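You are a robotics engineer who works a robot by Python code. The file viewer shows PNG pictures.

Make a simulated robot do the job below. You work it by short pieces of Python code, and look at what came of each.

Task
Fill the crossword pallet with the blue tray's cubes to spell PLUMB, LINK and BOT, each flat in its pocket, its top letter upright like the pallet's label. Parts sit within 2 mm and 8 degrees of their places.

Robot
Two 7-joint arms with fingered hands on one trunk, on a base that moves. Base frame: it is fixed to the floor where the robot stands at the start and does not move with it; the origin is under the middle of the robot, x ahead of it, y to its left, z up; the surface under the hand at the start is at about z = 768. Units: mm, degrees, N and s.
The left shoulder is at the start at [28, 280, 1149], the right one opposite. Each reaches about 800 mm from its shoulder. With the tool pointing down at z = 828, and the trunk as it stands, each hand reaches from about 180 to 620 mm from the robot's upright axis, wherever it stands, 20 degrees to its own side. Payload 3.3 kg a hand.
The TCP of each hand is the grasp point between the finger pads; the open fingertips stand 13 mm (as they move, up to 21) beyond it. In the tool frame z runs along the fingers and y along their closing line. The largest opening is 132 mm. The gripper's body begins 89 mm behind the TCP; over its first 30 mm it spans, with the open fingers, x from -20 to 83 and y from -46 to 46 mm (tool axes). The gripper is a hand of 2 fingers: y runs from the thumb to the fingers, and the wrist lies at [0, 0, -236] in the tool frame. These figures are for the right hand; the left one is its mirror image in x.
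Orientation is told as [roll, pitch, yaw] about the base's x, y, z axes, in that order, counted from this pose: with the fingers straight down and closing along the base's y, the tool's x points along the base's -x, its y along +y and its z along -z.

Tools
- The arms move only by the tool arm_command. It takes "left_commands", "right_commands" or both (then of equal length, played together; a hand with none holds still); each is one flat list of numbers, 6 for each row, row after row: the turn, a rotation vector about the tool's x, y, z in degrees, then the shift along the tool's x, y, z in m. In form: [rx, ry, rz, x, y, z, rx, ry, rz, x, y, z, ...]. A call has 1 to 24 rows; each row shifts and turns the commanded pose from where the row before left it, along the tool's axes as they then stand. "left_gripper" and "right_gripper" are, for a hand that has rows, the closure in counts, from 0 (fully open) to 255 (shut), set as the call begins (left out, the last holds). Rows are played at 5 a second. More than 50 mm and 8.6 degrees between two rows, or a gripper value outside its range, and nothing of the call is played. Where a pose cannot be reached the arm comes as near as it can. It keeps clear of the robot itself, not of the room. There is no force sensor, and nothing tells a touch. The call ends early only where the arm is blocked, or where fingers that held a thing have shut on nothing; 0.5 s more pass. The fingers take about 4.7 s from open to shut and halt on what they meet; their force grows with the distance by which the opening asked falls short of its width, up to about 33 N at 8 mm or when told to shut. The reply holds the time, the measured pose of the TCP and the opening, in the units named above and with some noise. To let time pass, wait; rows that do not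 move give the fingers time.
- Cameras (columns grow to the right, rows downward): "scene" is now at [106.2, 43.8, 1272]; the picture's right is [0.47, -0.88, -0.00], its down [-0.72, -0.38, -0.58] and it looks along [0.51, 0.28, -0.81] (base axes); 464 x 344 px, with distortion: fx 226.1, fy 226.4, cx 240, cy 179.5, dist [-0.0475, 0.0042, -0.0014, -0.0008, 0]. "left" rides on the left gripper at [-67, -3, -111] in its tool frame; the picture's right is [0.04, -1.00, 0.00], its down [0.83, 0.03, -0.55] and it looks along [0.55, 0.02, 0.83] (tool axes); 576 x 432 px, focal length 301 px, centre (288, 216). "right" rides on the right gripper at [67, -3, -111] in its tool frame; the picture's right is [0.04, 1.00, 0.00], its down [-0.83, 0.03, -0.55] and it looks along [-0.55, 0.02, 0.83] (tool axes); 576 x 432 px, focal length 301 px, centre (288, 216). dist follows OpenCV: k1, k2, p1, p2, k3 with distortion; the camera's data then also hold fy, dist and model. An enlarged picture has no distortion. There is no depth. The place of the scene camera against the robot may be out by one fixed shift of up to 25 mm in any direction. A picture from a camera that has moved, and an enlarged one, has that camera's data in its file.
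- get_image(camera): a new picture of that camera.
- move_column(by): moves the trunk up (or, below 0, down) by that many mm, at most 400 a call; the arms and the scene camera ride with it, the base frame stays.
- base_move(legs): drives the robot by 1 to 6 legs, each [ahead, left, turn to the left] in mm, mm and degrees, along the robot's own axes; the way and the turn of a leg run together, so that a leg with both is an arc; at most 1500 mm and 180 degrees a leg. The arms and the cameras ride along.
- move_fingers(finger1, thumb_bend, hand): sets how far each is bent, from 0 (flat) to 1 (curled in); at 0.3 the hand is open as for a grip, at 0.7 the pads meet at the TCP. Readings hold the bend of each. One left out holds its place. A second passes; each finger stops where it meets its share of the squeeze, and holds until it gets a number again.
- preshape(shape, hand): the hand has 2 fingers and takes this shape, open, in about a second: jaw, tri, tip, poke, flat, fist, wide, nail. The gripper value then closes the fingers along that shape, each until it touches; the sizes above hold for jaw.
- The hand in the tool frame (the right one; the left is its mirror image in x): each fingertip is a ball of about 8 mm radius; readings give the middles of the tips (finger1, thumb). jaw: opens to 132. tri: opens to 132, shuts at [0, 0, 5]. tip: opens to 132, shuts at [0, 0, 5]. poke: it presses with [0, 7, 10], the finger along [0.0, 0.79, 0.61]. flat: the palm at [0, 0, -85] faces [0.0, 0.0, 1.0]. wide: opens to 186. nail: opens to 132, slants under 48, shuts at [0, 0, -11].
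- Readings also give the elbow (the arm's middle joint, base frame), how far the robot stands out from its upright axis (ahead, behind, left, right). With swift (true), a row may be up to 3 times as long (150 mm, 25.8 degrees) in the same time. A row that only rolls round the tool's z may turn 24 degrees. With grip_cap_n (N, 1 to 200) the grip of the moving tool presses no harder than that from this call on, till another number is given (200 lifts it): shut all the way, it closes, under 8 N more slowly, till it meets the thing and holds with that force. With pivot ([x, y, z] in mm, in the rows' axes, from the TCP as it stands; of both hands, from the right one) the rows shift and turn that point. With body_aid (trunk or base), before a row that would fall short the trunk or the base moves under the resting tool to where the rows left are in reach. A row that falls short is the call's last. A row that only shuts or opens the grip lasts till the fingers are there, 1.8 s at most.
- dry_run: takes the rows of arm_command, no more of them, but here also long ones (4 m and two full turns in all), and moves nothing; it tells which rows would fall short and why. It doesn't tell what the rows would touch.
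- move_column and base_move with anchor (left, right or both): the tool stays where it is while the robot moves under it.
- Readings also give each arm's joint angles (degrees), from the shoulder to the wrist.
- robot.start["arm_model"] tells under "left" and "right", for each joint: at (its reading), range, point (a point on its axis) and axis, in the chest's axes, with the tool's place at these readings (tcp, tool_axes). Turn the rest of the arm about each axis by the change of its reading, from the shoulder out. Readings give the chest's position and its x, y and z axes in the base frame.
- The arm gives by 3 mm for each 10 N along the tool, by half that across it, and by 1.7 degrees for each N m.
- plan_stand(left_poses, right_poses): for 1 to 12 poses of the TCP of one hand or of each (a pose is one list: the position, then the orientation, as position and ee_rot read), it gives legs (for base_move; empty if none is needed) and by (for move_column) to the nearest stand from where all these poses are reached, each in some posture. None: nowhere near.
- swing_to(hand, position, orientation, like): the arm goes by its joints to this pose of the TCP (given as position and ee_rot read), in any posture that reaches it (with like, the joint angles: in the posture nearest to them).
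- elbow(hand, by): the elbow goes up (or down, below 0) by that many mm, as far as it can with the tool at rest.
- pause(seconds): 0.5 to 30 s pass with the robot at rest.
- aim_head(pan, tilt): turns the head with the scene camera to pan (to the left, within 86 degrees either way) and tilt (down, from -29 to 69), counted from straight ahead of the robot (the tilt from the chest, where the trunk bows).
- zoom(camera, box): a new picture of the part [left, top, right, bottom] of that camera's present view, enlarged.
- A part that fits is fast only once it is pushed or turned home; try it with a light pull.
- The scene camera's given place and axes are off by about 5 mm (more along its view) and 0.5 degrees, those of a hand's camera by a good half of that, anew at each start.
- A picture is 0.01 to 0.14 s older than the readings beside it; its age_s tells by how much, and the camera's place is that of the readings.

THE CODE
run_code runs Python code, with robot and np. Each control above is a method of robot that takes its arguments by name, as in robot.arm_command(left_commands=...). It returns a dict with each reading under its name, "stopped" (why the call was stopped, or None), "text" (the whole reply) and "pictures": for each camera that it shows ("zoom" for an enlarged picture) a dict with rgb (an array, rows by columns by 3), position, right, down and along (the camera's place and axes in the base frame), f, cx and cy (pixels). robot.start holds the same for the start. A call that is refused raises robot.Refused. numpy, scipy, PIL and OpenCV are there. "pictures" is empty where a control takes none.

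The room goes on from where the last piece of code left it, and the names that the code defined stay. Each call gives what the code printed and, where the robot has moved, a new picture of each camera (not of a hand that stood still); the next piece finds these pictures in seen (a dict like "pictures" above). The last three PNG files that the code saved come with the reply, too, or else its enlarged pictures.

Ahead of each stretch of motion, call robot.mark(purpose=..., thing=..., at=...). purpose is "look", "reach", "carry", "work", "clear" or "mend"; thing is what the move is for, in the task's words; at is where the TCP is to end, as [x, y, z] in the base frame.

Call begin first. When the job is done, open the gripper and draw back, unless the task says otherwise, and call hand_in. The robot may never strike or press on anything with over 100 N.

Request:
begin()

```text
The code runs in /workdir/runs/start0.
time_s: 0.0
left_position: [403.0, 262.6, 1100.1]
left_ee_rot: [0.0, 0.0, 0.0]
left_grip_width: 132.0
left_shape: jaw
left_bend: [0.3, 0.3]
left_fingertips: [[-0.4, 73.7, 4.8], [-0.1, -75.6, 4.7]]
left_joint angles: [147.7, 18.8, -128.6, 84.1, -83.8, 52.1, -130.3]
left_elbow: [200.7, 354.8, 1373.7]
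right_position: [345.2, -32.2, 1104.8]
right_ee_rot: [-0.1, 0.1, 0.1]
right_grip_width: 131.6
right_shape: jaw
right_bend: [0.3, 0.3]
right_fingertips: [[0.2, 74.2, 5.3], [0.0, -74.4, 5.2]]
right_joint angles: [145.1, -9.7, -107.4, 72.4, -83.8, 57.2, 76.9]
right_elbow: [206.6, -206.4, 1370.9]
trunk travel left (down, up): [-431.0, 330.0]
robot x, y, heading: [-1.3, -1.0, 0.2]
stands out: [495.0, 280.0, 430.0, 339.0]
chest position: [12.8, 1.9, 1148.7]
chest axes: [[0.9991, 0.0, -0.0433], [0.0, 1.0, -0.0011], [0.0433, 0.0011, 0.9991]]
head pan, tilt: [28.1, 54.1]
at 0 s; pictures: scene, right, left
```

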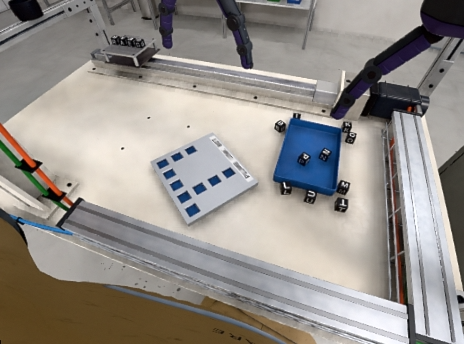

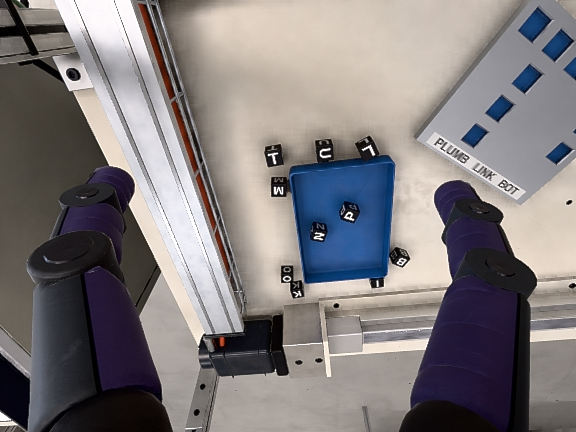

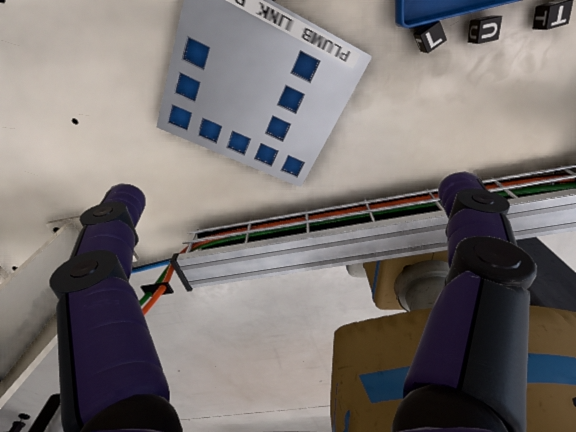

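```python
import json, cv2
from PIL import Image
print({k:v for k,v in robot.start.items() if k not in('pictures','text')})
for k,p in robot.start['pictures'].items():
    print(k,{a:b for a,b in p.items() if a!='rgb'})
z1=robot.zoom(camera='scene',box=[260,100,380,220])
z2=robot.zoom(camera='scene',box=[140,115,270,235])
z3=robot.zoom(camera='scene',box=[85,15,175,80])
for z in (z1,z2,z3):
    p=z['pictures']['zoom'];print(p['rgb'].shape,{a:b for a,b in p.items() if a!='rgb'})
```

```text
{'stopped': None, 'time_s': 0.0, 'left_position': [403.0, 262.6, 1100.1], 'left_ee_rot': [0.0, 0.0, 0.0], 'left_grip_width': 132.0, 'left_shape': 'jaw', 'left_bend': [0.3, 0.3], 'left_fingertips': [[-0.4, 73.7, 4.8], [-0.1, -75.6, 4.7]], 'left_joint angles': [147.7, 18.8, -128.6, 84.1, -83.8, 52.1, -130.3], 'left_elbow': [200.7, 354.8, 1373.7], 'right_position': [345.2, -32.2, 1104.8], 'right_ee_rot': [-0.1, 0.1, 0.1], 'right_grip_width': 131.6, 'right_shape': 'jaw', 'right_bend': [0.3, 0.3], 'right_fingertips': [[0.2, 74.2, 5.3], [0.0, -74.4, 5.2]], 'right_joint angles': [145.1, -9.7, -107.4, 72.4, -83.8, 57.2, 76.9], 'right_elbow': [206.6, -206.4, 1370.9], 'trunk travel left (down, up)': [-431.0, 330.0], 'robot x, y, heading': [-1.3, -1.0, 0.2], 'stands out': [495.0, 280.0, 430.0, 339.0], 'chest position': [12.8, 1.9, 1148.7], 'chest axes': [[0.9991, 0.0, -0.0433], [0.0, 1.0, -0.0011], [0.0433, 0.0011, 0.9991]], 'head pan, tilt': [28.1, 54.1], 'arm_model': {'left': {'at': [147.74, 18.84, -128.63, 84.09, -83.76, 52.11, -130.35], 'range': [[-66.0, 170.0], [-23.0, 147.0], [-147.0, 147.0], [2.0, 144.0], [-84.0, 84.0], [-115.0, 115.0], [-172.0, 172.0]], 'point': [[15.9, 212.9, 1.1], [15.9, 278.9, 1.1], [59.7, 307.1, 71.2], [180.9, 351.8, 231.5], [333.9, 224.0, 247.5], [378.5, 260.2, 206.1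], [381.0, 260.3, 151.1]], 'axis': [[0.0, -1.0, -0.0011], [-0.8476, -0.0006, 0.5307], [-0.5022, -0.322, -0.8025], [0.5551, 0.5915, -0.5848], [-0.4313, -0.3964, -0.8104], [-0.6467, 0.7622, -0.0287], [-0.0461, -0.0015, 0.9989]], 'slides': [False, False, False, False, False, False, False], 'tcp': [389.3, 260.6, -30.0], 'tool_axes': [[-0.9989, 0.0001, -0.0461], [0.0001, 1.0, 0.0015], [0.0461, 0.0015, -0.9989]]}, 'right': {'at': [145.1, -9.74, -107.38, 72.45, -83.82, 57.2, 76.89], 'range': [[-66.0, 170.0], [-23.0, 147.0], [-147.0, 147.0], [2.0, 144.0], [-84.0, 84.0], [-115.0, 115.0], [-172.0, 172.0]], 'point': [[15.9, -215.4, 0.6], [15.9, -281.5, 0.5], [64.9, -266.8, 71.3], [183.6, -205.8, 228.0], [259.9, -21.6, 243.9], [319.6, -35.1, 208.2], [322.1, -35.1, 153.3]], 'axis': [[0.0, -1.0, -0.0011], [0.8222, 0.0007, -0.5692], [0.561, 0.1683, 0.8105], [-0.8134, 0.2939, 0.502], [0.4885, -0.1233, 0.8638], [0.2263, 0.974, 0.011], [0.0458, 0.0007, -0.999]], 'slides': [False, False, False, False, False, False, False], 'tcp': [330.4, -34.9, -27.9], 'tool_axes': [[-0.999, -0.0001, -0.0458], [-0.0002, 1.0, 0.0007], [0.0458, 0.0007, -0.999]]}}}
scene {'position': array([ 106.2,   43.8, 1272. ]), 'right': array([ 4.712e-01, -8.820e-01, -7.000e-04]), 'down': array([-0.7166, -0.3824, -0.5834]), 'along': array([ 0.5143,  0.2754, -0.8122]), 'f': 226.1, 'cx': 240.0, 'cy': 179.5, 'fy': 226.4, 'dist': array([-0.0475,  0.0042, -0.0014, -0.0008,  0.    ]), 'model': 'radial', 'age_s': 0.027}
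right {'position': array([ 278.7,  -35.2, 1216.3]), 'right': array([-4.050e-02,  9.992e-01,  5.000e-04]), 'down': array([0.834 , 0.0335, 0.5508]), 'along': array([ 0.5503,  0.0227, -0.8347]), 'f': 301.1, 'cx': 288.0, 'cy': 216.0, 'age_s': 0.034}
left {'position': array([ 471. ,  260.8, 1210.7]), 'right': array([-0.0406, -0.9992,  0.0022]), 'down': array([-0.8323,  0.0351,  0.5531]), 'along': array([-0.5528,  0.0207, -0.833 ]), 'f': 301.1, 'cx': 288.0, 'cy': 216.0, 'age_s': 0.047}
(348, 464, 3) {'position': array([ 106.2,   43.8, 1272. ]), 'right': array([ 4.712e-01, -8.820e-01, -7.000e-04]), 'down': array([-0.7166, -0.3824, -0.5834]), 'along': array([ 0.5143,  0.2754, -0.8122]), 'f': 641.3, 'cx': -0.0, 'cy': 230.2, 'age_s': 0.027}
(348, 464, 3) {'position': array([ 106.2,   43.8, 1272. ]), 'right': array([ 4.712e-01, -8.820e-01, -7.000e-04]), 'down': array([-0.7166, -0.3824, -0.5834]), 'along': array([ 0.5143,  0.2754, -0.8122]), 'f': 648.9, 'cx': 333.8, 'cy': 186.7, 'age_s': 0.027}
(348, 464, 3) {'position': array([ 106.2,   43.8, 1272. ]), 'right': array([ 4.712e-01, -8.820e-01, -7.000e-04]), 'down': array([-0.7166, -0.3824, -0.5834]), 'along': array([ 0.5143,  0.2754, -0.8122]), 'f': 1091.3, 'cx': 781.1, 'cy': 829.9, 'age_s': 0.027}
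at 0 s; pictures: 002_zoom.png, 003_zoom.png, 004_zoom.png
```

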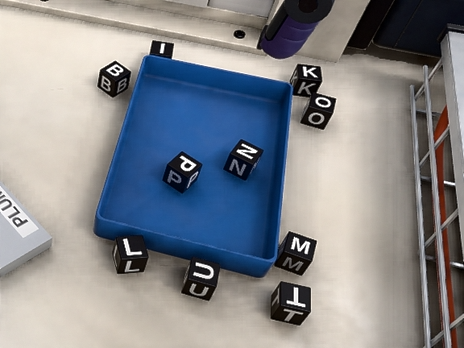

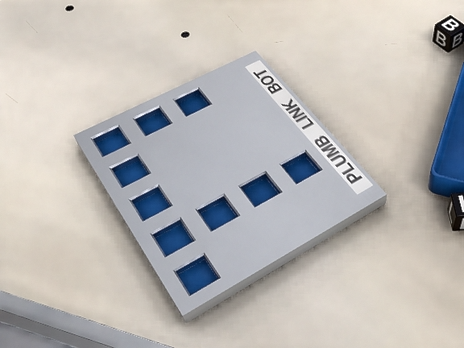

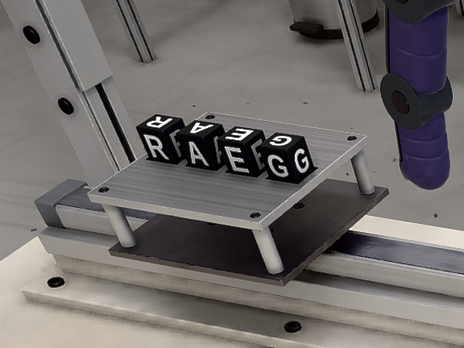

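```python
S0={k:v for k,v in robot.start['pictures'].items()}
Z={}
Z['s_tray']=z1['pictures']['zoom'];Z['s_pal']=z2['pictures']['zoom']
def zoom(cam,box,name=None):
    p=robot.zoom(camera=cam,box=[int(b) for b in box])['pictures']['zoom']
    if name: Z[name]=p
    return p
for n,c,b in [('r_tray','right',[225,125,450,305]),('r_pal','right',[380,0,576,215]),('l_pal','left',[140,0,390,190])]:
    p=zoom(c,b,n);print(p['rgb'].shape,{a:b for a,b in p.items() if a!='rgb'})
```

```text
(432, 576, 3) {'position': array([ 278.7,  -35.2, 1216.3]), 'right': array([-4.050e-02,  9.992e-01,  5.000e-04]), 'down': array([0.834 , 0.0335, 0.5508]), 'along': array([ 0.5503,  0.0227, -0.8347]), 'f': 722.7, 'cx': 169.2, 'cy': 218.4, 'age_s': 0.034}
(432, 576, 3) {'position': array([ 278.7,  -35.2, 1216.3]), 'right': array([-4.050e-02,  9.992e-01,  5.000e-04]), 'down': array([0.834 , 0.0335, 0.5508]), 'along': array([ 0.5503,  0.0227, -0.8347]), 'f': 605.0, 'cx': -2.7, 'cy': 434.0, 'age_s': 0.034}
(432, 576, 3) {'position': array([ 471. ,  260.8, 1210.7]), 'right': array([-0.0406, -0.9992,  0.0022]), 'down': array([-0.8323,  0.0351,  0.5531]), 'along': array([-0.5528,  0.0207, -0.833 ]), 'f': 684.7, 'cx': 340.3, 'cy': 491.1, 'age_s': 0.047}
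at 0 s; pictures: 005_zoom.png, 006_zoom.png, 007_zoom.png
```

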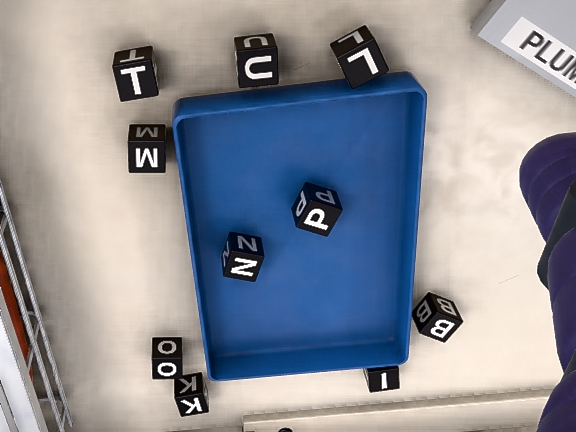

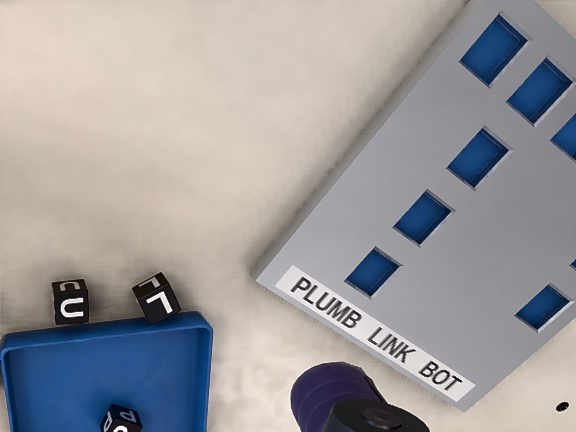

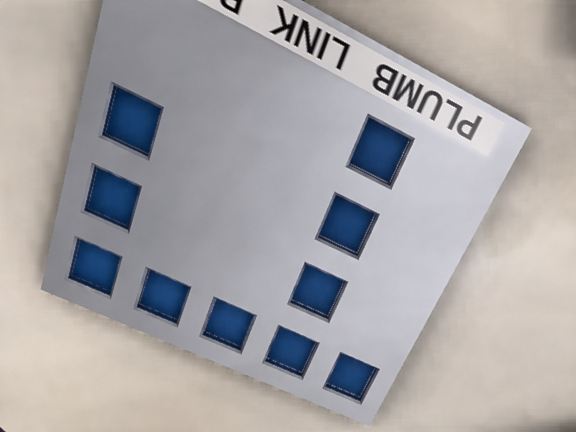

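```python
def ray(p,u,v):
    d=p['along']+p['right']*(u-p['cx'])/p['f']+p['down']*(v-p['cy'])/p.get('fy',p['f'])
    return np.array(p['position'],float),d/np.linalg.norm(d)
def onz(p,u,v,z):
    o,d=ray(p,u,v);return o+d*(z-o[2])/d[2]
def proj(p,X):
    X=np.atleast_2d(X)-p['position'];w=X@p['along']
    return np.c_[p['cx']+p['f']*(X@p['right'])/w,p['cy']+p.get('fy',p['f'])*(X@p['down'])/w]
def tri(obs):
    A=np.zeros((3,3));b=np.zeros(3);R=[]
    for p,u,v in obs:
        o,d=ray(p,u,v);M=np.eye(3)-np.outer(d,d);A+=M;b+=M@o;R.append((M,o))
    X=np.linalg.solve(A,b);return X,[round(float(np.linalg.norm(M@(X-o))),1) for M,o in R]
np.set_printoptions(precision=2,suppress=True,linewidth=160)
for n,c,b in [('r_TUM','right',[250,130,346,202]),('r_LP','right',[320,125,416,197]),('r_NP','right',[285,185,381,257]),('r_OK','right',[255,245,351,317]),('r_BI','right',[340,230,436,302])]:
    zoom(c,b,n)
def mosaic(names,fn,cols=2,sc=1.5):
    ims=[cv2.resize(Z[n]['rgb'] if isinstance(n,str) else n,None,fx=sc,fy=sc,interpolation=cv2.INTER_CUBIC) for n in names]
    h=max(i.shape[0] for i in ims);w=max(i.shape[1] for i in ims)
    rows=(len(ims)+cols-1)//cols
    M=np.zeros((rows*h,cols*w,3),np.uint8)
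    for k,i in enumerate(ims): M[k//cols*h:k//cols*h+i.shape[0],k%cols*w:k%cols*w+i.shape[1]]=i
    Image.fromarray(M).save(fn)
mosaic(['r_TUM','r_LP'],'a.png');mosaic(['r_NP','r_OK'],'b.png');mosaic(['r_BI'],'c.png',1)
# pallet corners
print(tri([(Z['s_pal'],387,194),(Z['l_pal'],531,128),(Z['r_pal'],256,279)]))
print(tri([(Z['l_pal'],531,128),(Z['r_pal'],256,279)]))
print(tri([(Z['s_pal'],183,316),(Z['l_pal'],371,425)]))
print(tri([(Z['s_pal'],75,135),(Z['l_pal'],41,288)]))
print(tri([(Z['s_pal'],256,51),(Z['r_pal'],465,412)]))
print('K pocket',tri([(Z['l_pal'],380,151),(Z['r_pal'],373,271)]))
print('P pocket',tri([(Z['l_pal'],351,377),(Z['r_pal'],493,49)]))
```

```text
(array([422.93, 158.65, 790.99]), [3.2, 2.5, 4.8])
(array([422.17, 158.11, 785.68]), [2.9, 2.9])
(array([243.71, 250.57, 789.78]), [3.4, 3.4])
(array([347.79, 452.52, 791.07]), [3.8, 3.8])
(array([521.15, 358.12, 796.99]), [3.0, 3.0])
K pocket (array([413.53, 241.54, 784.37]), [3.4, 3.4])
P pocket (array([276.31, 262.07, 783.32]), [3.3, 3.3])
at 0 s; pictures: a.png, b.png, c.png
```

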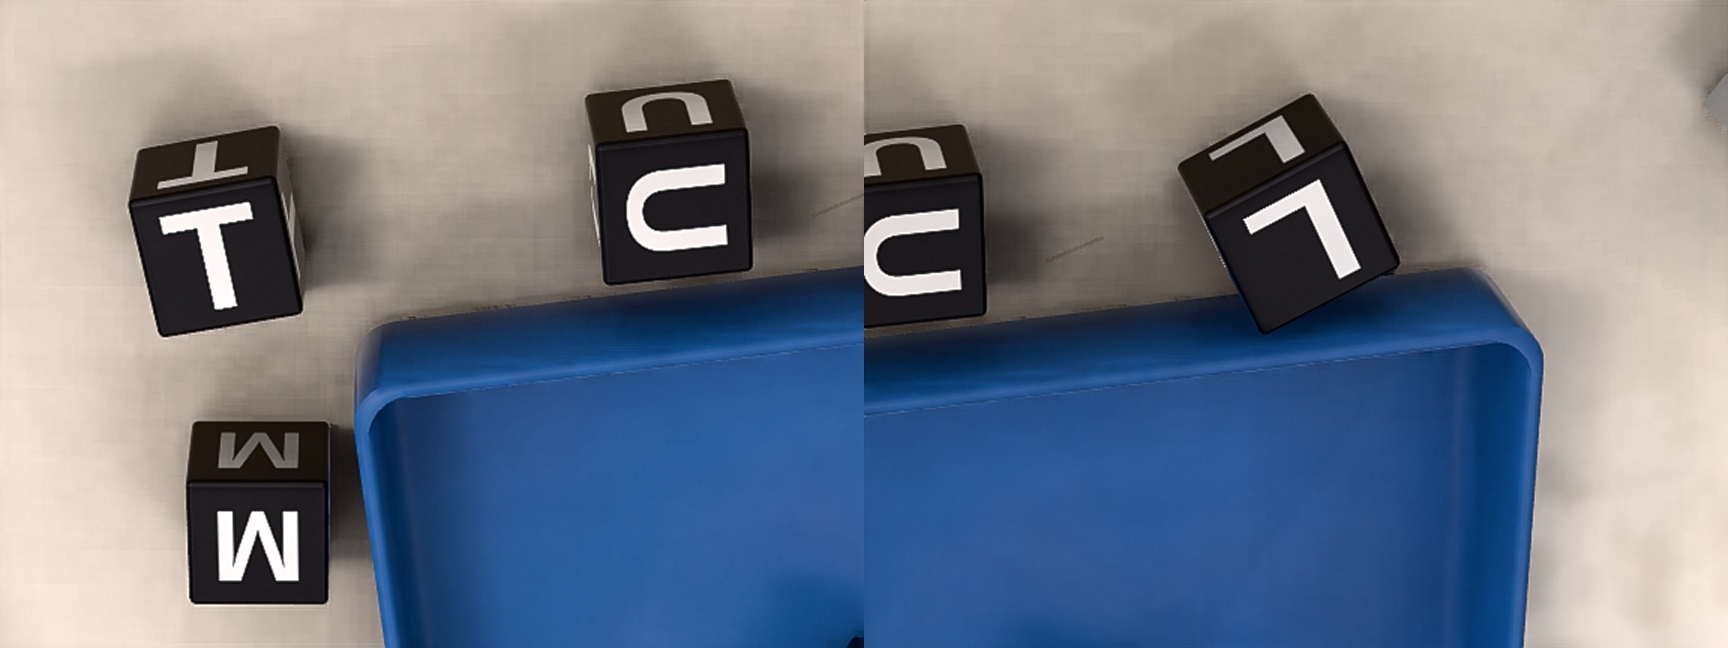

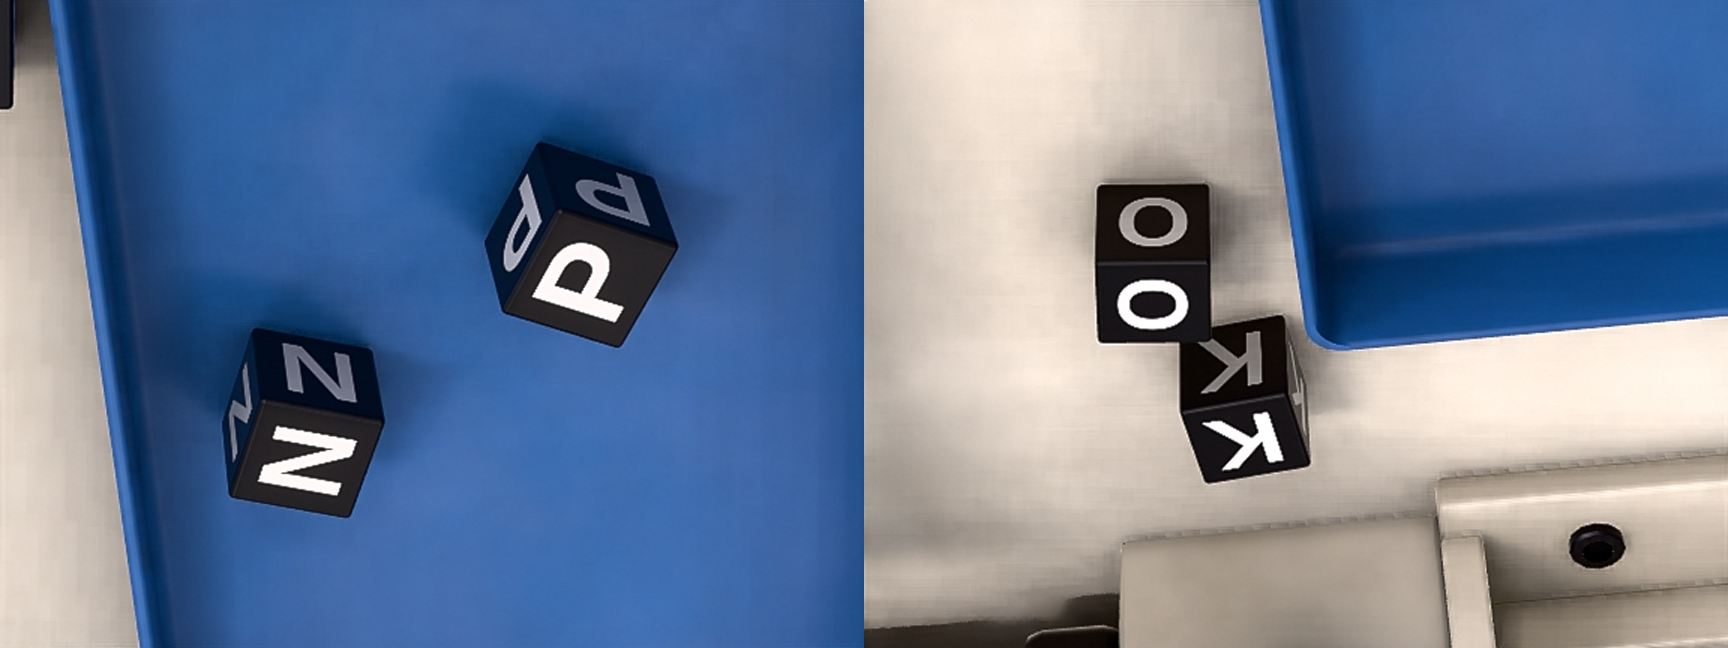

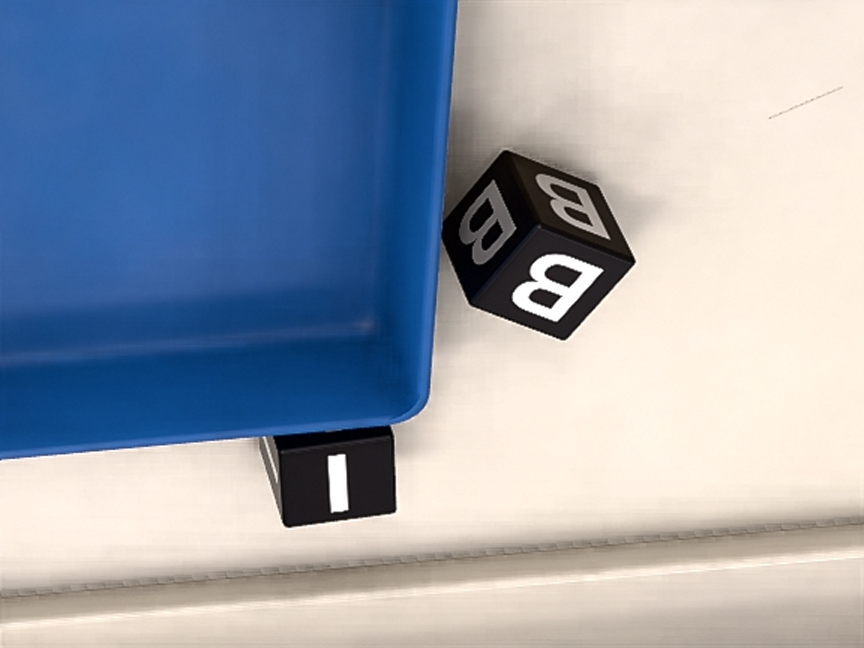

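```python
# top corners in the 1.5x mosaics, order: letter top-left, top-right, bottom-right, bottom-left
raw={'T':('r_TUM',0,[(128,203),(276,175),(303,313),(160,338)]),
'U':('r_TUM',0,[(748,127),(752,270),(604,286),(595,143)]),
'M':('r_TUM',0,[(187,481),(330,481),(329,604),(190,604)]),
'L':('r_LP',864,[(1402,267),(1265,335),(1204,214),(1345,140)]),
'P':('r_NP',0,[(502,313),(560,209),(679,243),(622,348)]),
'N':('r_NP',0,[(229,496),(261,399),(385,419),(352,518)]),
'O':('r_OK',864,[(1096,343),(1095,261),(1211,261),(1211,343)]),
'K':('r_OK',864,[(1311,466),(1204,484),(1180,410),(1291,391)]),
'B':('r_BI',0,[(566,340),(469,304),(539,224),(636,260)]),
'I':('r_BI',0,[(275,437),(394,427),(397,514),(284,528)])}
for k,(n,ox,c) in raw.items():
    P=np.array([onz(Z[n],(u-ox)/1.5,v/1.5,792) for u,v in c])
    up=(P[0]+P[1]-P[2]-P[3])/2; rt=(P[1]+P[2]-P[0]-P[3])/2
    print(k,P.mean(0),[round(float(np.linalg.norm(P[i]-P[(i+1)%4])),1) for i in range(4)],'up',round(np.degrees(np.arctan2(up[1],up[0])),1),'rt+90',round(np.degrees(np.arctan2(rt[1],rt[0]))+90,1))
def ortho(p,z,x0=100,x1=850,y0=-300,y1=600,s=1.2):
    xs=np.arange(x1,x0,-1/s);ys=np.arange(y1,y0,-1/s)
    X,Y=np.meshgrid(xs,ys,indexing='ij');P=np.c_[X.ravel(),Y.ravel(),np.full(X.size,z)]-p['position']
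    w=P@p['along'];a=P@p['right']/w;b=P@p['down']/w
    if 'dist' in p:
        k1,k2,p1,p2,k3=p['dist'];r2=a*a+b*b;f=1+k1*r2+k2*r2*r2
        a,b=a*f+2*p1*a*b+p2*(r2+2*a*a),b*f+p1*(r2+2*b*b)+2*p2*a*b
    u=(p['cx']+p['f']*a-0.5).reshape(X.shape).astype('f4');v=(p['cy']+p.get('fy',p['f'])*b-0.5).reshape(X.shape).astype('f4')
    u[(w<=0).reshape(X.shape)]=-10
    return cv2.remap(p['rgb'],u,v,cv2.INTER_CUBIC)
Image.fromarray(ortho(S0['scene'],768)).save('a.png')
Image.fromarray(ortho(S0['right'],768)).save('b.png')
Image.fromarray(ortho(S0['left'],768)).save('c.png')
```

```text
T [456.39 -48.68 792.  ] [24.9, 24.7, 24.7, 24.5] up -167.6 rt+90 193.2
U [444.45  26.61 792.  ] [24.9, 24.7, 25.1, 24.8] up 98.7 rt+90 98.6
M [509.99 -40.37 792.  ] [25.0, 24.8, 25.0, 24.8] up -178.2 rt+90 182.3
L [439.68  91.31 792.  ] [24.2, 24.8, 24.5, 25.1] up 33.3 rt+90 32.5
P [554.18  81.99 792.  ] [24.7, 24.1, 25.0, 25.0] up -106.1 rt+90 253.3
N [598.41  32.87 792.  ] [24.3, 24.8, 24.9, 25.3] up -99.6 rt+90 260.6
O [705.15 -19.41 792.  ] [24.8, 24.9, 24.8, 25.3] up -87.7 rt+90 -87.5
K [746.87   3.31 792.  ] [25.1, 24.9, 25.5, 24.9] up 14.8 rt+90 16.1
B [651.78 192.88 792.  ] [24.7, 24.2, 24.2, 24.4] up -21.9 rt+90 -21.8
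I [710.08 159.75 792.  ] [25.5, 27.3, 24.8, 28.9] up -165.7 rt+90 190.8
at 0 s; pictures: a.png, b.png, c.png
```

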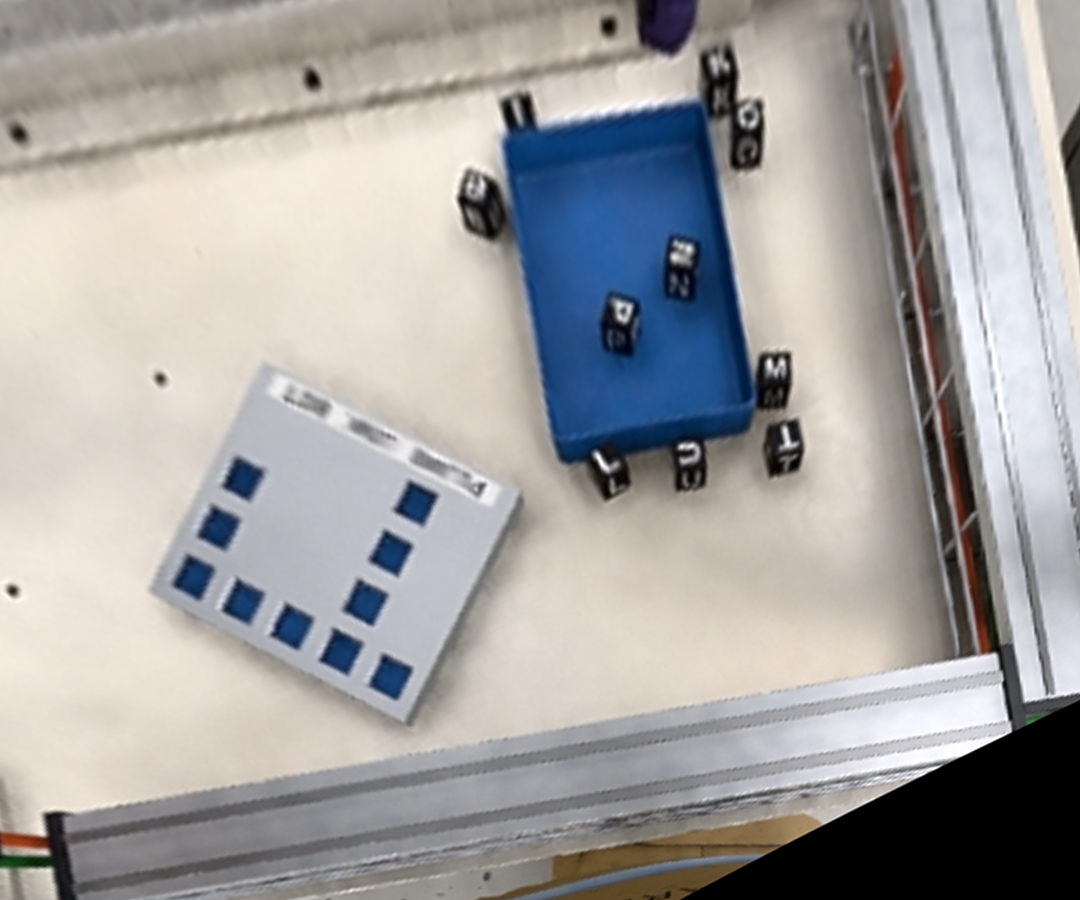

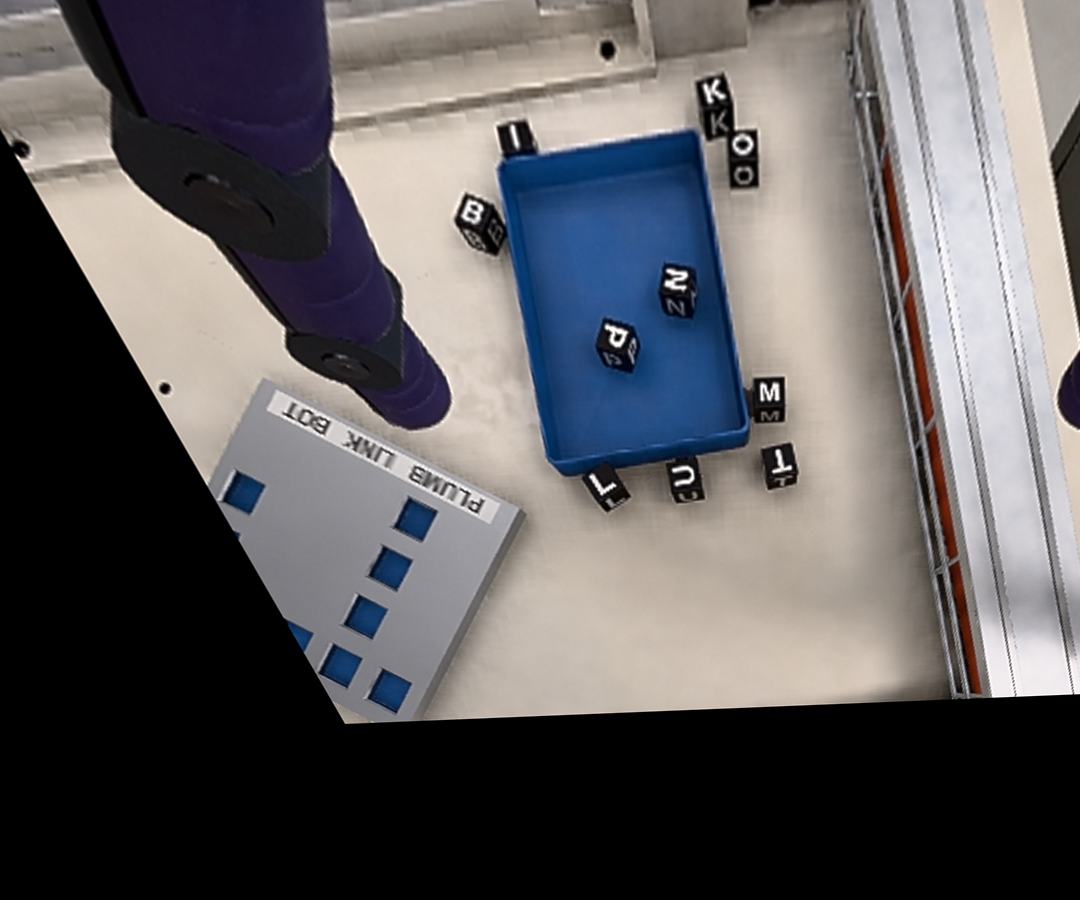

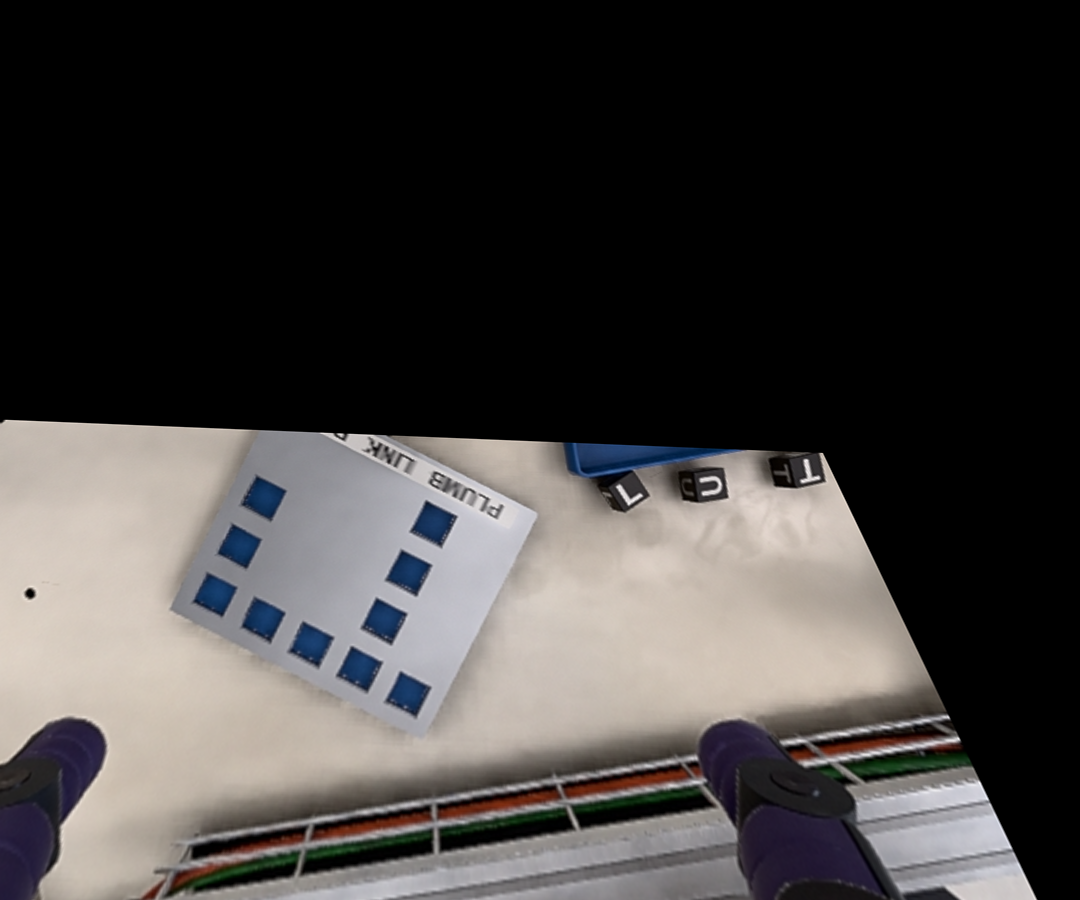

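```python
zoom('scene',[40,170,140,245],'s_fr');zoom('left',[140,215,260,305],'l_fr');zoom('scene',[350,70,450,145],'s_rr');zoom('right',[180,290,300,380],'r_rr')
mosaic(['s_fr','l_fr','s_rr','r_rr'],'a.png',2,1.5)
zoom('left',[385,0,481,72],'l_L');zoom('left',[465,0,576,72],'l_UT');zoom('scene',[268,160,352,222],'s_near');zoom('scene',[270,100,364,165],'s_far')
mosaic(['l_L','l_UT','s_near','s_far'],'b.png',2,1.5)
```

```text
at 0 s; pictures: a.png, b.png
```

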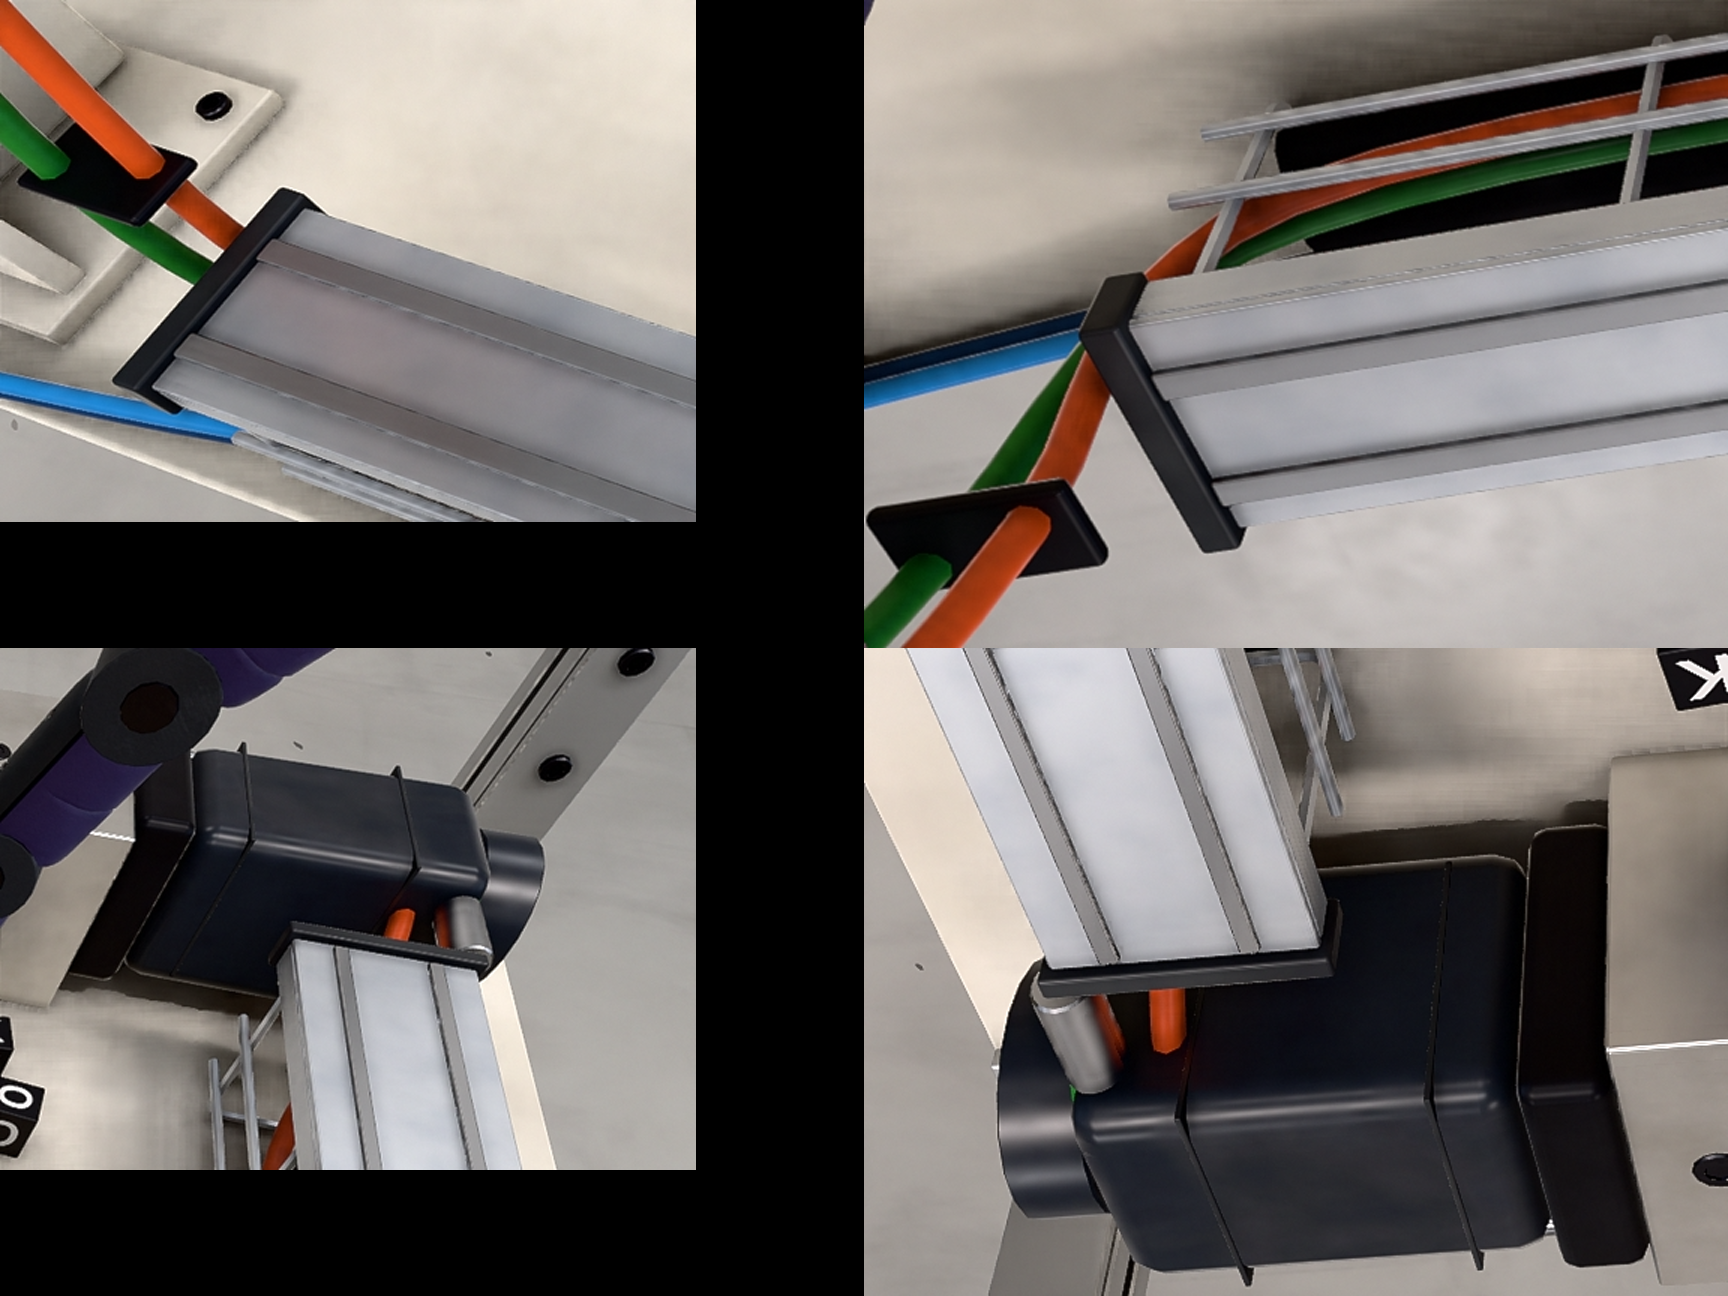

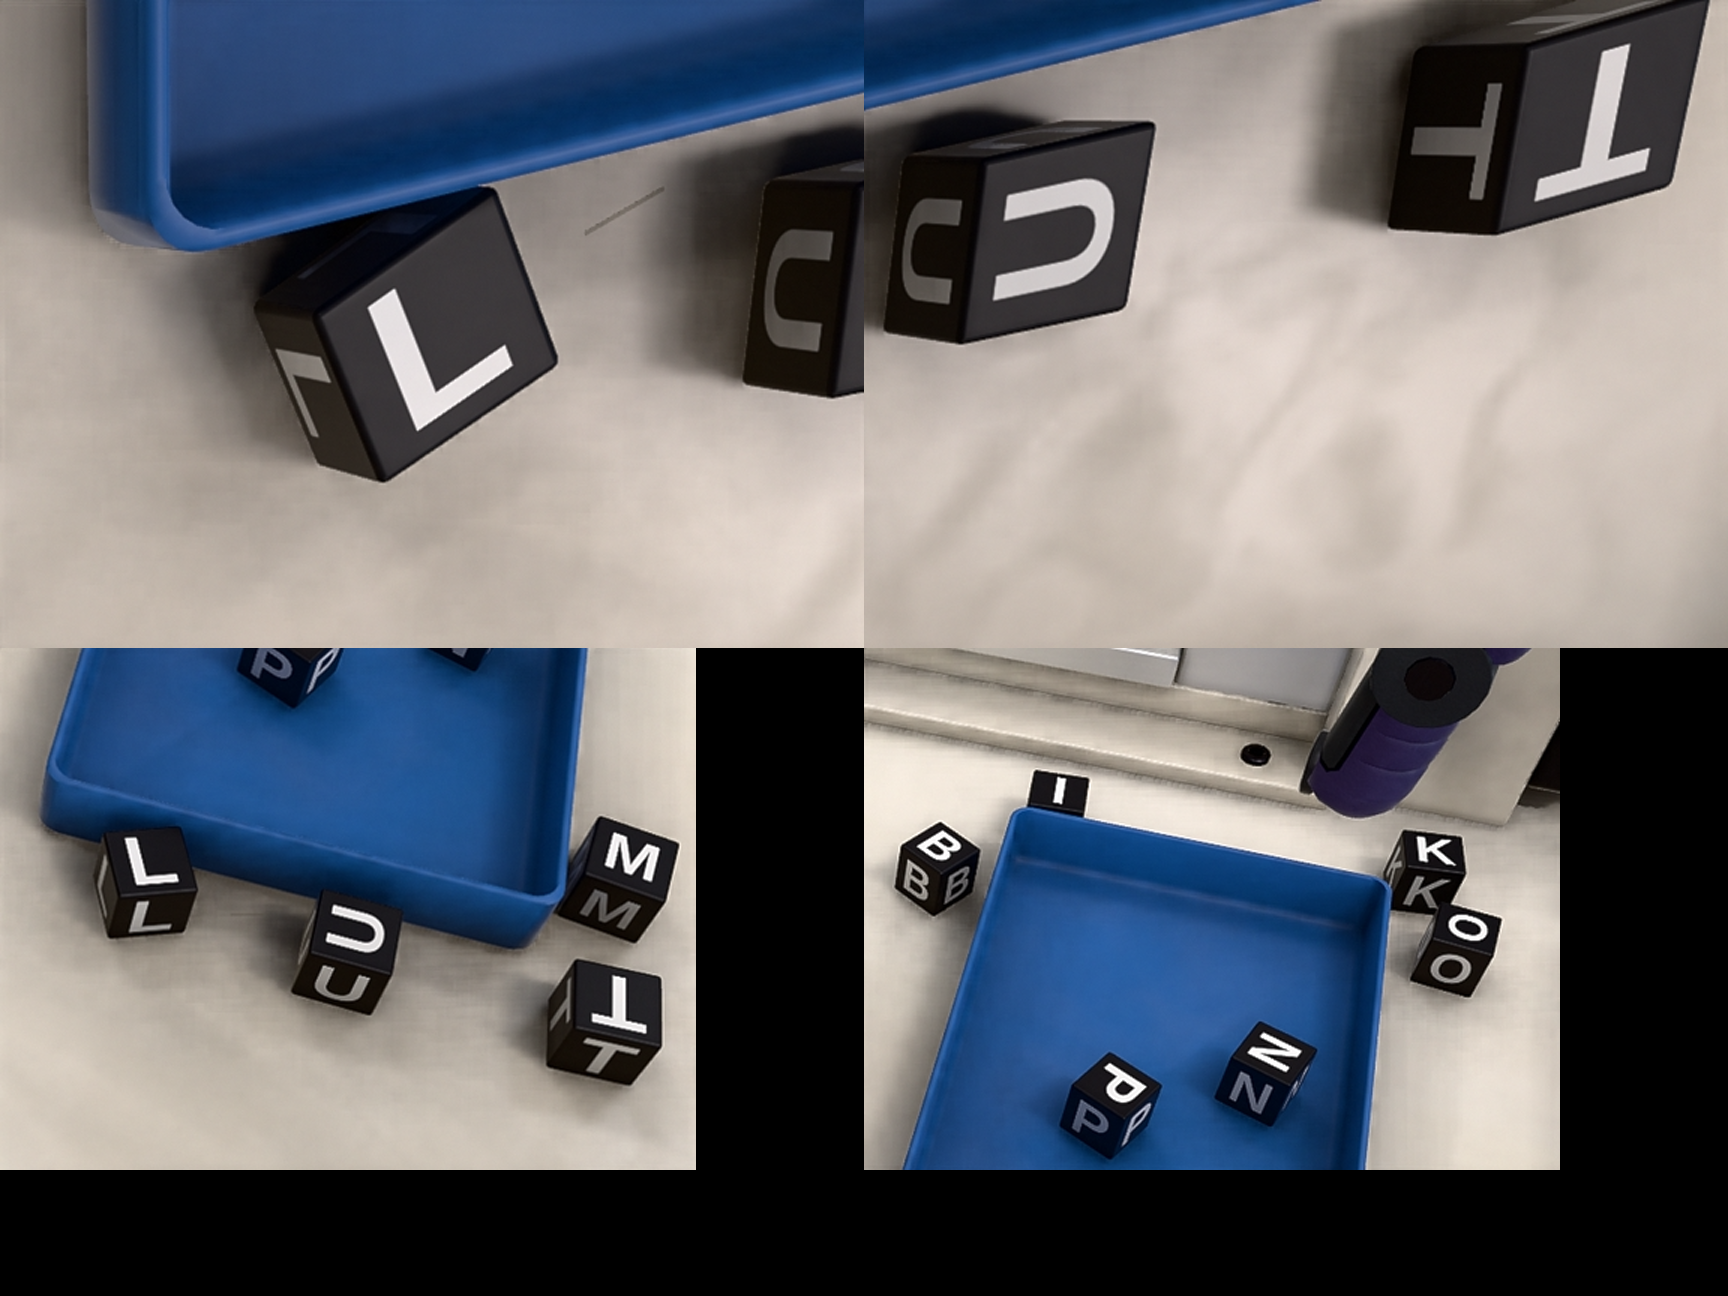

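```python
def m(n,u,v,ox=0,oy=0,s=1.5): return (Z[n],(u-ox)/s,(v-oy)/s)
print('front rail',tri([m('s_fr',281,189),m('l_fr',1080,333,864)]),tri([m('s_fr',113,380),m('l_fr',1203,552,864)]))
print('right rail',tri([m('s_rr',292,923,0,648),m('r_rr',1333,975,864,648)]),tri([m('s_rr',491,955,0,648),m('r_rr',1042,995,864,648)]))
print('L corners')
for a,b,c in [((1402,267),(316,316),(105,831)),((1265,335),(493,187),(183,826)),((1204,214),(558,362),(197,893)),((1345,140),(385,482),(116,899))]:
    print(tri([m('r_LP',*a,864),m('l_L',*b)]),tri([m('r_LP',*a,864),m('l_L',*b),m('s_near',*c,0,648)]))
print('tray corner',tri([m('r_LP',1530,335,864),m('l_L',165,238)]))
for z in (795,800,805):
    print(z,[onz(*m(*a),z) for a in [('r_TUM',362,402),('r_LP',1535,337,864),('r_BI',422,415),('r_OK',1312,345,864)]])
print('foot',onz(*m('r_TUM',385,323),768),onz(*m('r_LP',1470,268,864),768))
print('front rail line',[onz(S0['scene'],*a,880) for a in [(82,199),(408,305)]])
print('right rail line',[onz(S0['right'],*a,880) for a in [(243,333),(130,0)]])
for hand in ('left','right'):
  for ps in ([[747,3,790,0,0,15]],[[747,3,790,0,0,15],[413,241,800,0,0,153]],[[456,-48,790,0,0,13],[445,390,800,0,0,-27]],[[440,91,790,0,0,33],[294,300,800,0,0,153]],[[747,3,790,0,0,15],[456,-48,790,0,0,13],[276,262,800,0,0,-27],[355,420,800,0,0,-27]]):
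    r=robot.plan_stand(**{hand+'_poses':ps});print(hand,ps,r['text'])
```

```text
front rail (array([160.77, 458.78, 863.79]), [4.8, 4.8]) (array([ 92.45, 447.48, 863.66]), [4.6, 4.6])
right rail (array([736.13, -86.86, 901.8 ]), [4.1, 4.1]) (array([ 701.26, -144.45,  931.55]), [3.6, 3.6])
L corners
(array([444.01, 105.91, 796.24]), [2.2, 2.2]) (array([444.5 , 106.8 , 800.77]), [4.0, 1.7, 2.8])
(array([457.29,  85.84, 795.43]), [2.4, 2.4]) (array([457.76,  86.58, 800.23]), [4.3, 1.6, 3.0])
(array([437.12,  72.27, 794.67]), [2.5, 2.5]) (array([437.64,  73.39, 798.94]), [4.1, 2.0, 2.7])
(array([423.78,  92.47, 795.26]), [2.6, 2.6]) (array([424.27,  93.8 , 799.15]), [4.0, 2.4, 2.7])
tray corner (array([453.64, 128.31, 799.59]), [2.3, 2.3])
795 [array([480.26, -23.41, 795.  ]), array([453.84, 132.11, 795.  ]), array([687.74, 172.68, 795.  ]), array([713.64,  15.64, 795.  ])]
800 [array([477.87, -23.55, 800.  ]), array([451.76, 130.13, 800.  ]), array([682.88, 170.22, 800.  ]), array([708.47,  15.04, 800.  ])]
805 [array([475.48, -23.69, 805.  ]), array([449.68, 128.14, 805.  ]), array([678.03, 167.75, 805.  ]), array([703.31,  14.44, 805.  ])]
foot [477.53 -19.24 768.  ] [452.7  128.44 768.  ]
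front rail line [array([162.27, 434.37, 880.  ]), array([ 267.4 , -160.44,  880.  ])]
right rail line [array([755.68, -96.75, 880.  ]), array([ 271.39, -178.91,  880.  ])]
left [[747, 3, 790, 0, 0, 15]] legs: [[0.0, 0.0, -90.0]]
by: 0.0
left [[747, 3, 790, 0, 0, 15], [413, 241, 800, 0, 0, 153]] legs: [[0.0, -75.0, 0.0], [0.0, 0.0, -60.0]]
by: 0.0
left [[456, -48, 790, 0, 0, 13], [445, 390, 800, 0, 0, -27]] legs: [[0.0, -75.0, 0.0], [0.0, 0.0, -15.0]]
by: 0.0
left [[440, 91, 790, 0, 0, 33], [294, 300, 800, 0, 0, 153]] legs: []
by: -100.0
left [[747, 3, 790, 0, 0, 15], [456, -48, 790, 0, 0, 13], [276, 262, 800, 0, 0, -27], [355, 420, 800, 0, 0, -27]] legs: [[0.0, -75.0, 0.0], [0.0, 0.0, -60.0]]
by: 0.0
right [[747, 3, 790, 0, 0, 15]] legs: [[0.0, 0.0, 90.0]]
by: 0.0
right [[747, 3, 790, 0, 0, 15], [413, 241, 800, 0, 0, 153]] legs: [[0.0, 0.0, 90.0]]
by: 0.0
right [[456, -48, 790, 0, 0, 13], [445, 390, 800, 0, 0, -27]] legs: [[0.0, 150.0, 0.0], [0.0, 0.0, 60.0]]
by: 0.0
right [[440, 91, 790, 0, 0, 33], [294, 300, 800, 0, 0, 153]] legs: [[-75.0, 225.0, 0.0], [0.0, 0.0, 15.0]]
by: 0.0
right [[747, 3, 790, 0, 0, 15], [456, -48, 790, 0, 0, 13], [276, 262, 800, 0, 0, -27], [355, 420, 800, 0, 0, -27]] legs: [[0.0, 0.0, 90.0]]
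by: 100.0
at 0 s; pictures: scene
```

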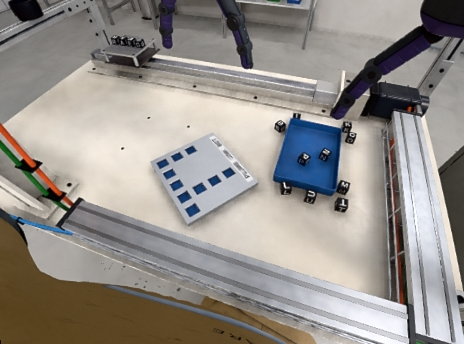

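```python
zoom('left',[300,200,576,432],'l_body');zoom('scene',[0,190,300,344],'s_body');zoom('scene',[0,0,160,120],'s_left');zoom('right',[0,0,240,180],'r_right')
mosaic(['l_body','s_body','s_left','r_right'],'a.png',2,1.5)
from scipy.spatial.transform import Rotation as Rot, Slerp
from scipy.optimize import least_squares
AM=robot.start['arm_model']
R0=np.diag([-1.,1,-1])
def Rof(rpy): return Rot.from_euler('xyz',rpy,degrees=True).as_matrix()@R0
def rod(a,t):
    K=np.array([[0,-a[2],a[1]],[a[2],0,-a[0]],[-a[1],a[0],0]]);return np.eye(3)+np.sin(t)*K+(1-np.cos(t))*K@K
MD={h:dict(at=np.array(AM[h]['at']),pt=np.array(AM[h]['point']),ax=np.array([np.array(a)/np.linalg.norm(a) for a in AM[h]['axis']]),tcp=np.array(AM[h]['tcp']),R=np.array(AM[h]['tool_axes']).T,rg=np.array(AM[h]['range'])) for h in AM}
def fk(h,q):
    M=MD[h];R=np.eye(3);t=np.zeros(3);P=[];A=[]
    for i in range(7):
        P.append(R@M['pt'][i]+t);A.append(R@M['ax'][i])
        Ri=rod(M['ax'][i],np.radians(q[i]-M['at'][i]));t=t+R@(M['pt'][i]-Ri@M['pt'][i]);R=R@Ri
    return R@M['tcp']+t,R@M['R'],np.array(P),np.array(A)
for h in MD:
    p,R,P,A=fk(h,np.zeros(7));print(h,p,R,P,A,sep='\n')
print(robot.dry_run(left_commands=[0,0,0,-0.2,-0.1,0.31])['text'])
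print(robot.dry_run(right_commands=[0,0,0,-0.4,0.035,0.31])['text'])
```

```text
left
[  18.88  279.9  -795.14]
[[-0.  1.  0.]
 [ 1. -0.  0.]
 [ 0.  0. -1.]]
[[  15.9   212.9     1.1 ]
 [  15.86  278.9     1.23]
 [  16.24  279.07  -86.1 ]
 [  45.34  279.3  -289.91]
 [  17.77  279.52 -487.99]
 [  18.    279.65 -558.8 ]
 [  18.21  279.67 -613.86]]
[[ 0. -1. -0.]
 [ 1. -0.  0.]
 [-0. -0.  1.]
 [-0. -1. -0.]
 [ 1. -0.  0.]
 [-0. -1. -0.]
 [-0. -0.  1.]]
right
[  18.85 -280.65 -795.86]
[[ 0.  1.  0.]
 [ 1.  0.  0.]
 [ 0.  0. -1.]]
[[  15.9  -215.4     0.6 ]
 [  15.88 -281.5     0.55]
 [  16.2  -281.4   -86.8 ]
 [  45.28 -281.21 -290.56]
 [  17.67 -281.04 -488.66]
 [  17.93 -280.94 -559.52]
 [  18.13 -280.84 -614.47]]
[[ 0. -1. -0.]
 [-1.  0. -0.]
 [ 0.  0. -1.]
 [ 0. -1. -0.]
 [-1. -0. -0.]
 [ 0. -1. -0.]
 [ 0.  0. -1.]]
left hand would fall short: row 1 (row 1: joint 3 at its end (1 is at the shoulder); short by 118.0 mm and 0.0 degrees; no clear posture reaches the last pose from here; it does with the base 100.0 mm ahead and 0.0 to the left; it does with the tool turned by [0.0, -30.0, 0.0] degrees about the base axes; with body_aid the robot looks for a place from which the rows are in reach)
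left fingertips at the last pose, as now bent (base frame): [[603.0, 236.0, 786.0], [603.0, 87.0, 786.0]]
right hand would fall short: row 1 (row 1: the arm would meet the robot's body; short by 427.0 mm and 0.0 degrees; no clear posture reaches the last pose from here; it does with the base 212.0 mm ahead and 212.0 to the left; with body_aid the robot looks for a place from which the rows are in reach)
right fingertips at the last pose, as now bent (base frame): [[744.0, 75.0, 791.0], [744.0, -73.0, 791.0]]
at 0 s; pictures: scene, a.png
```

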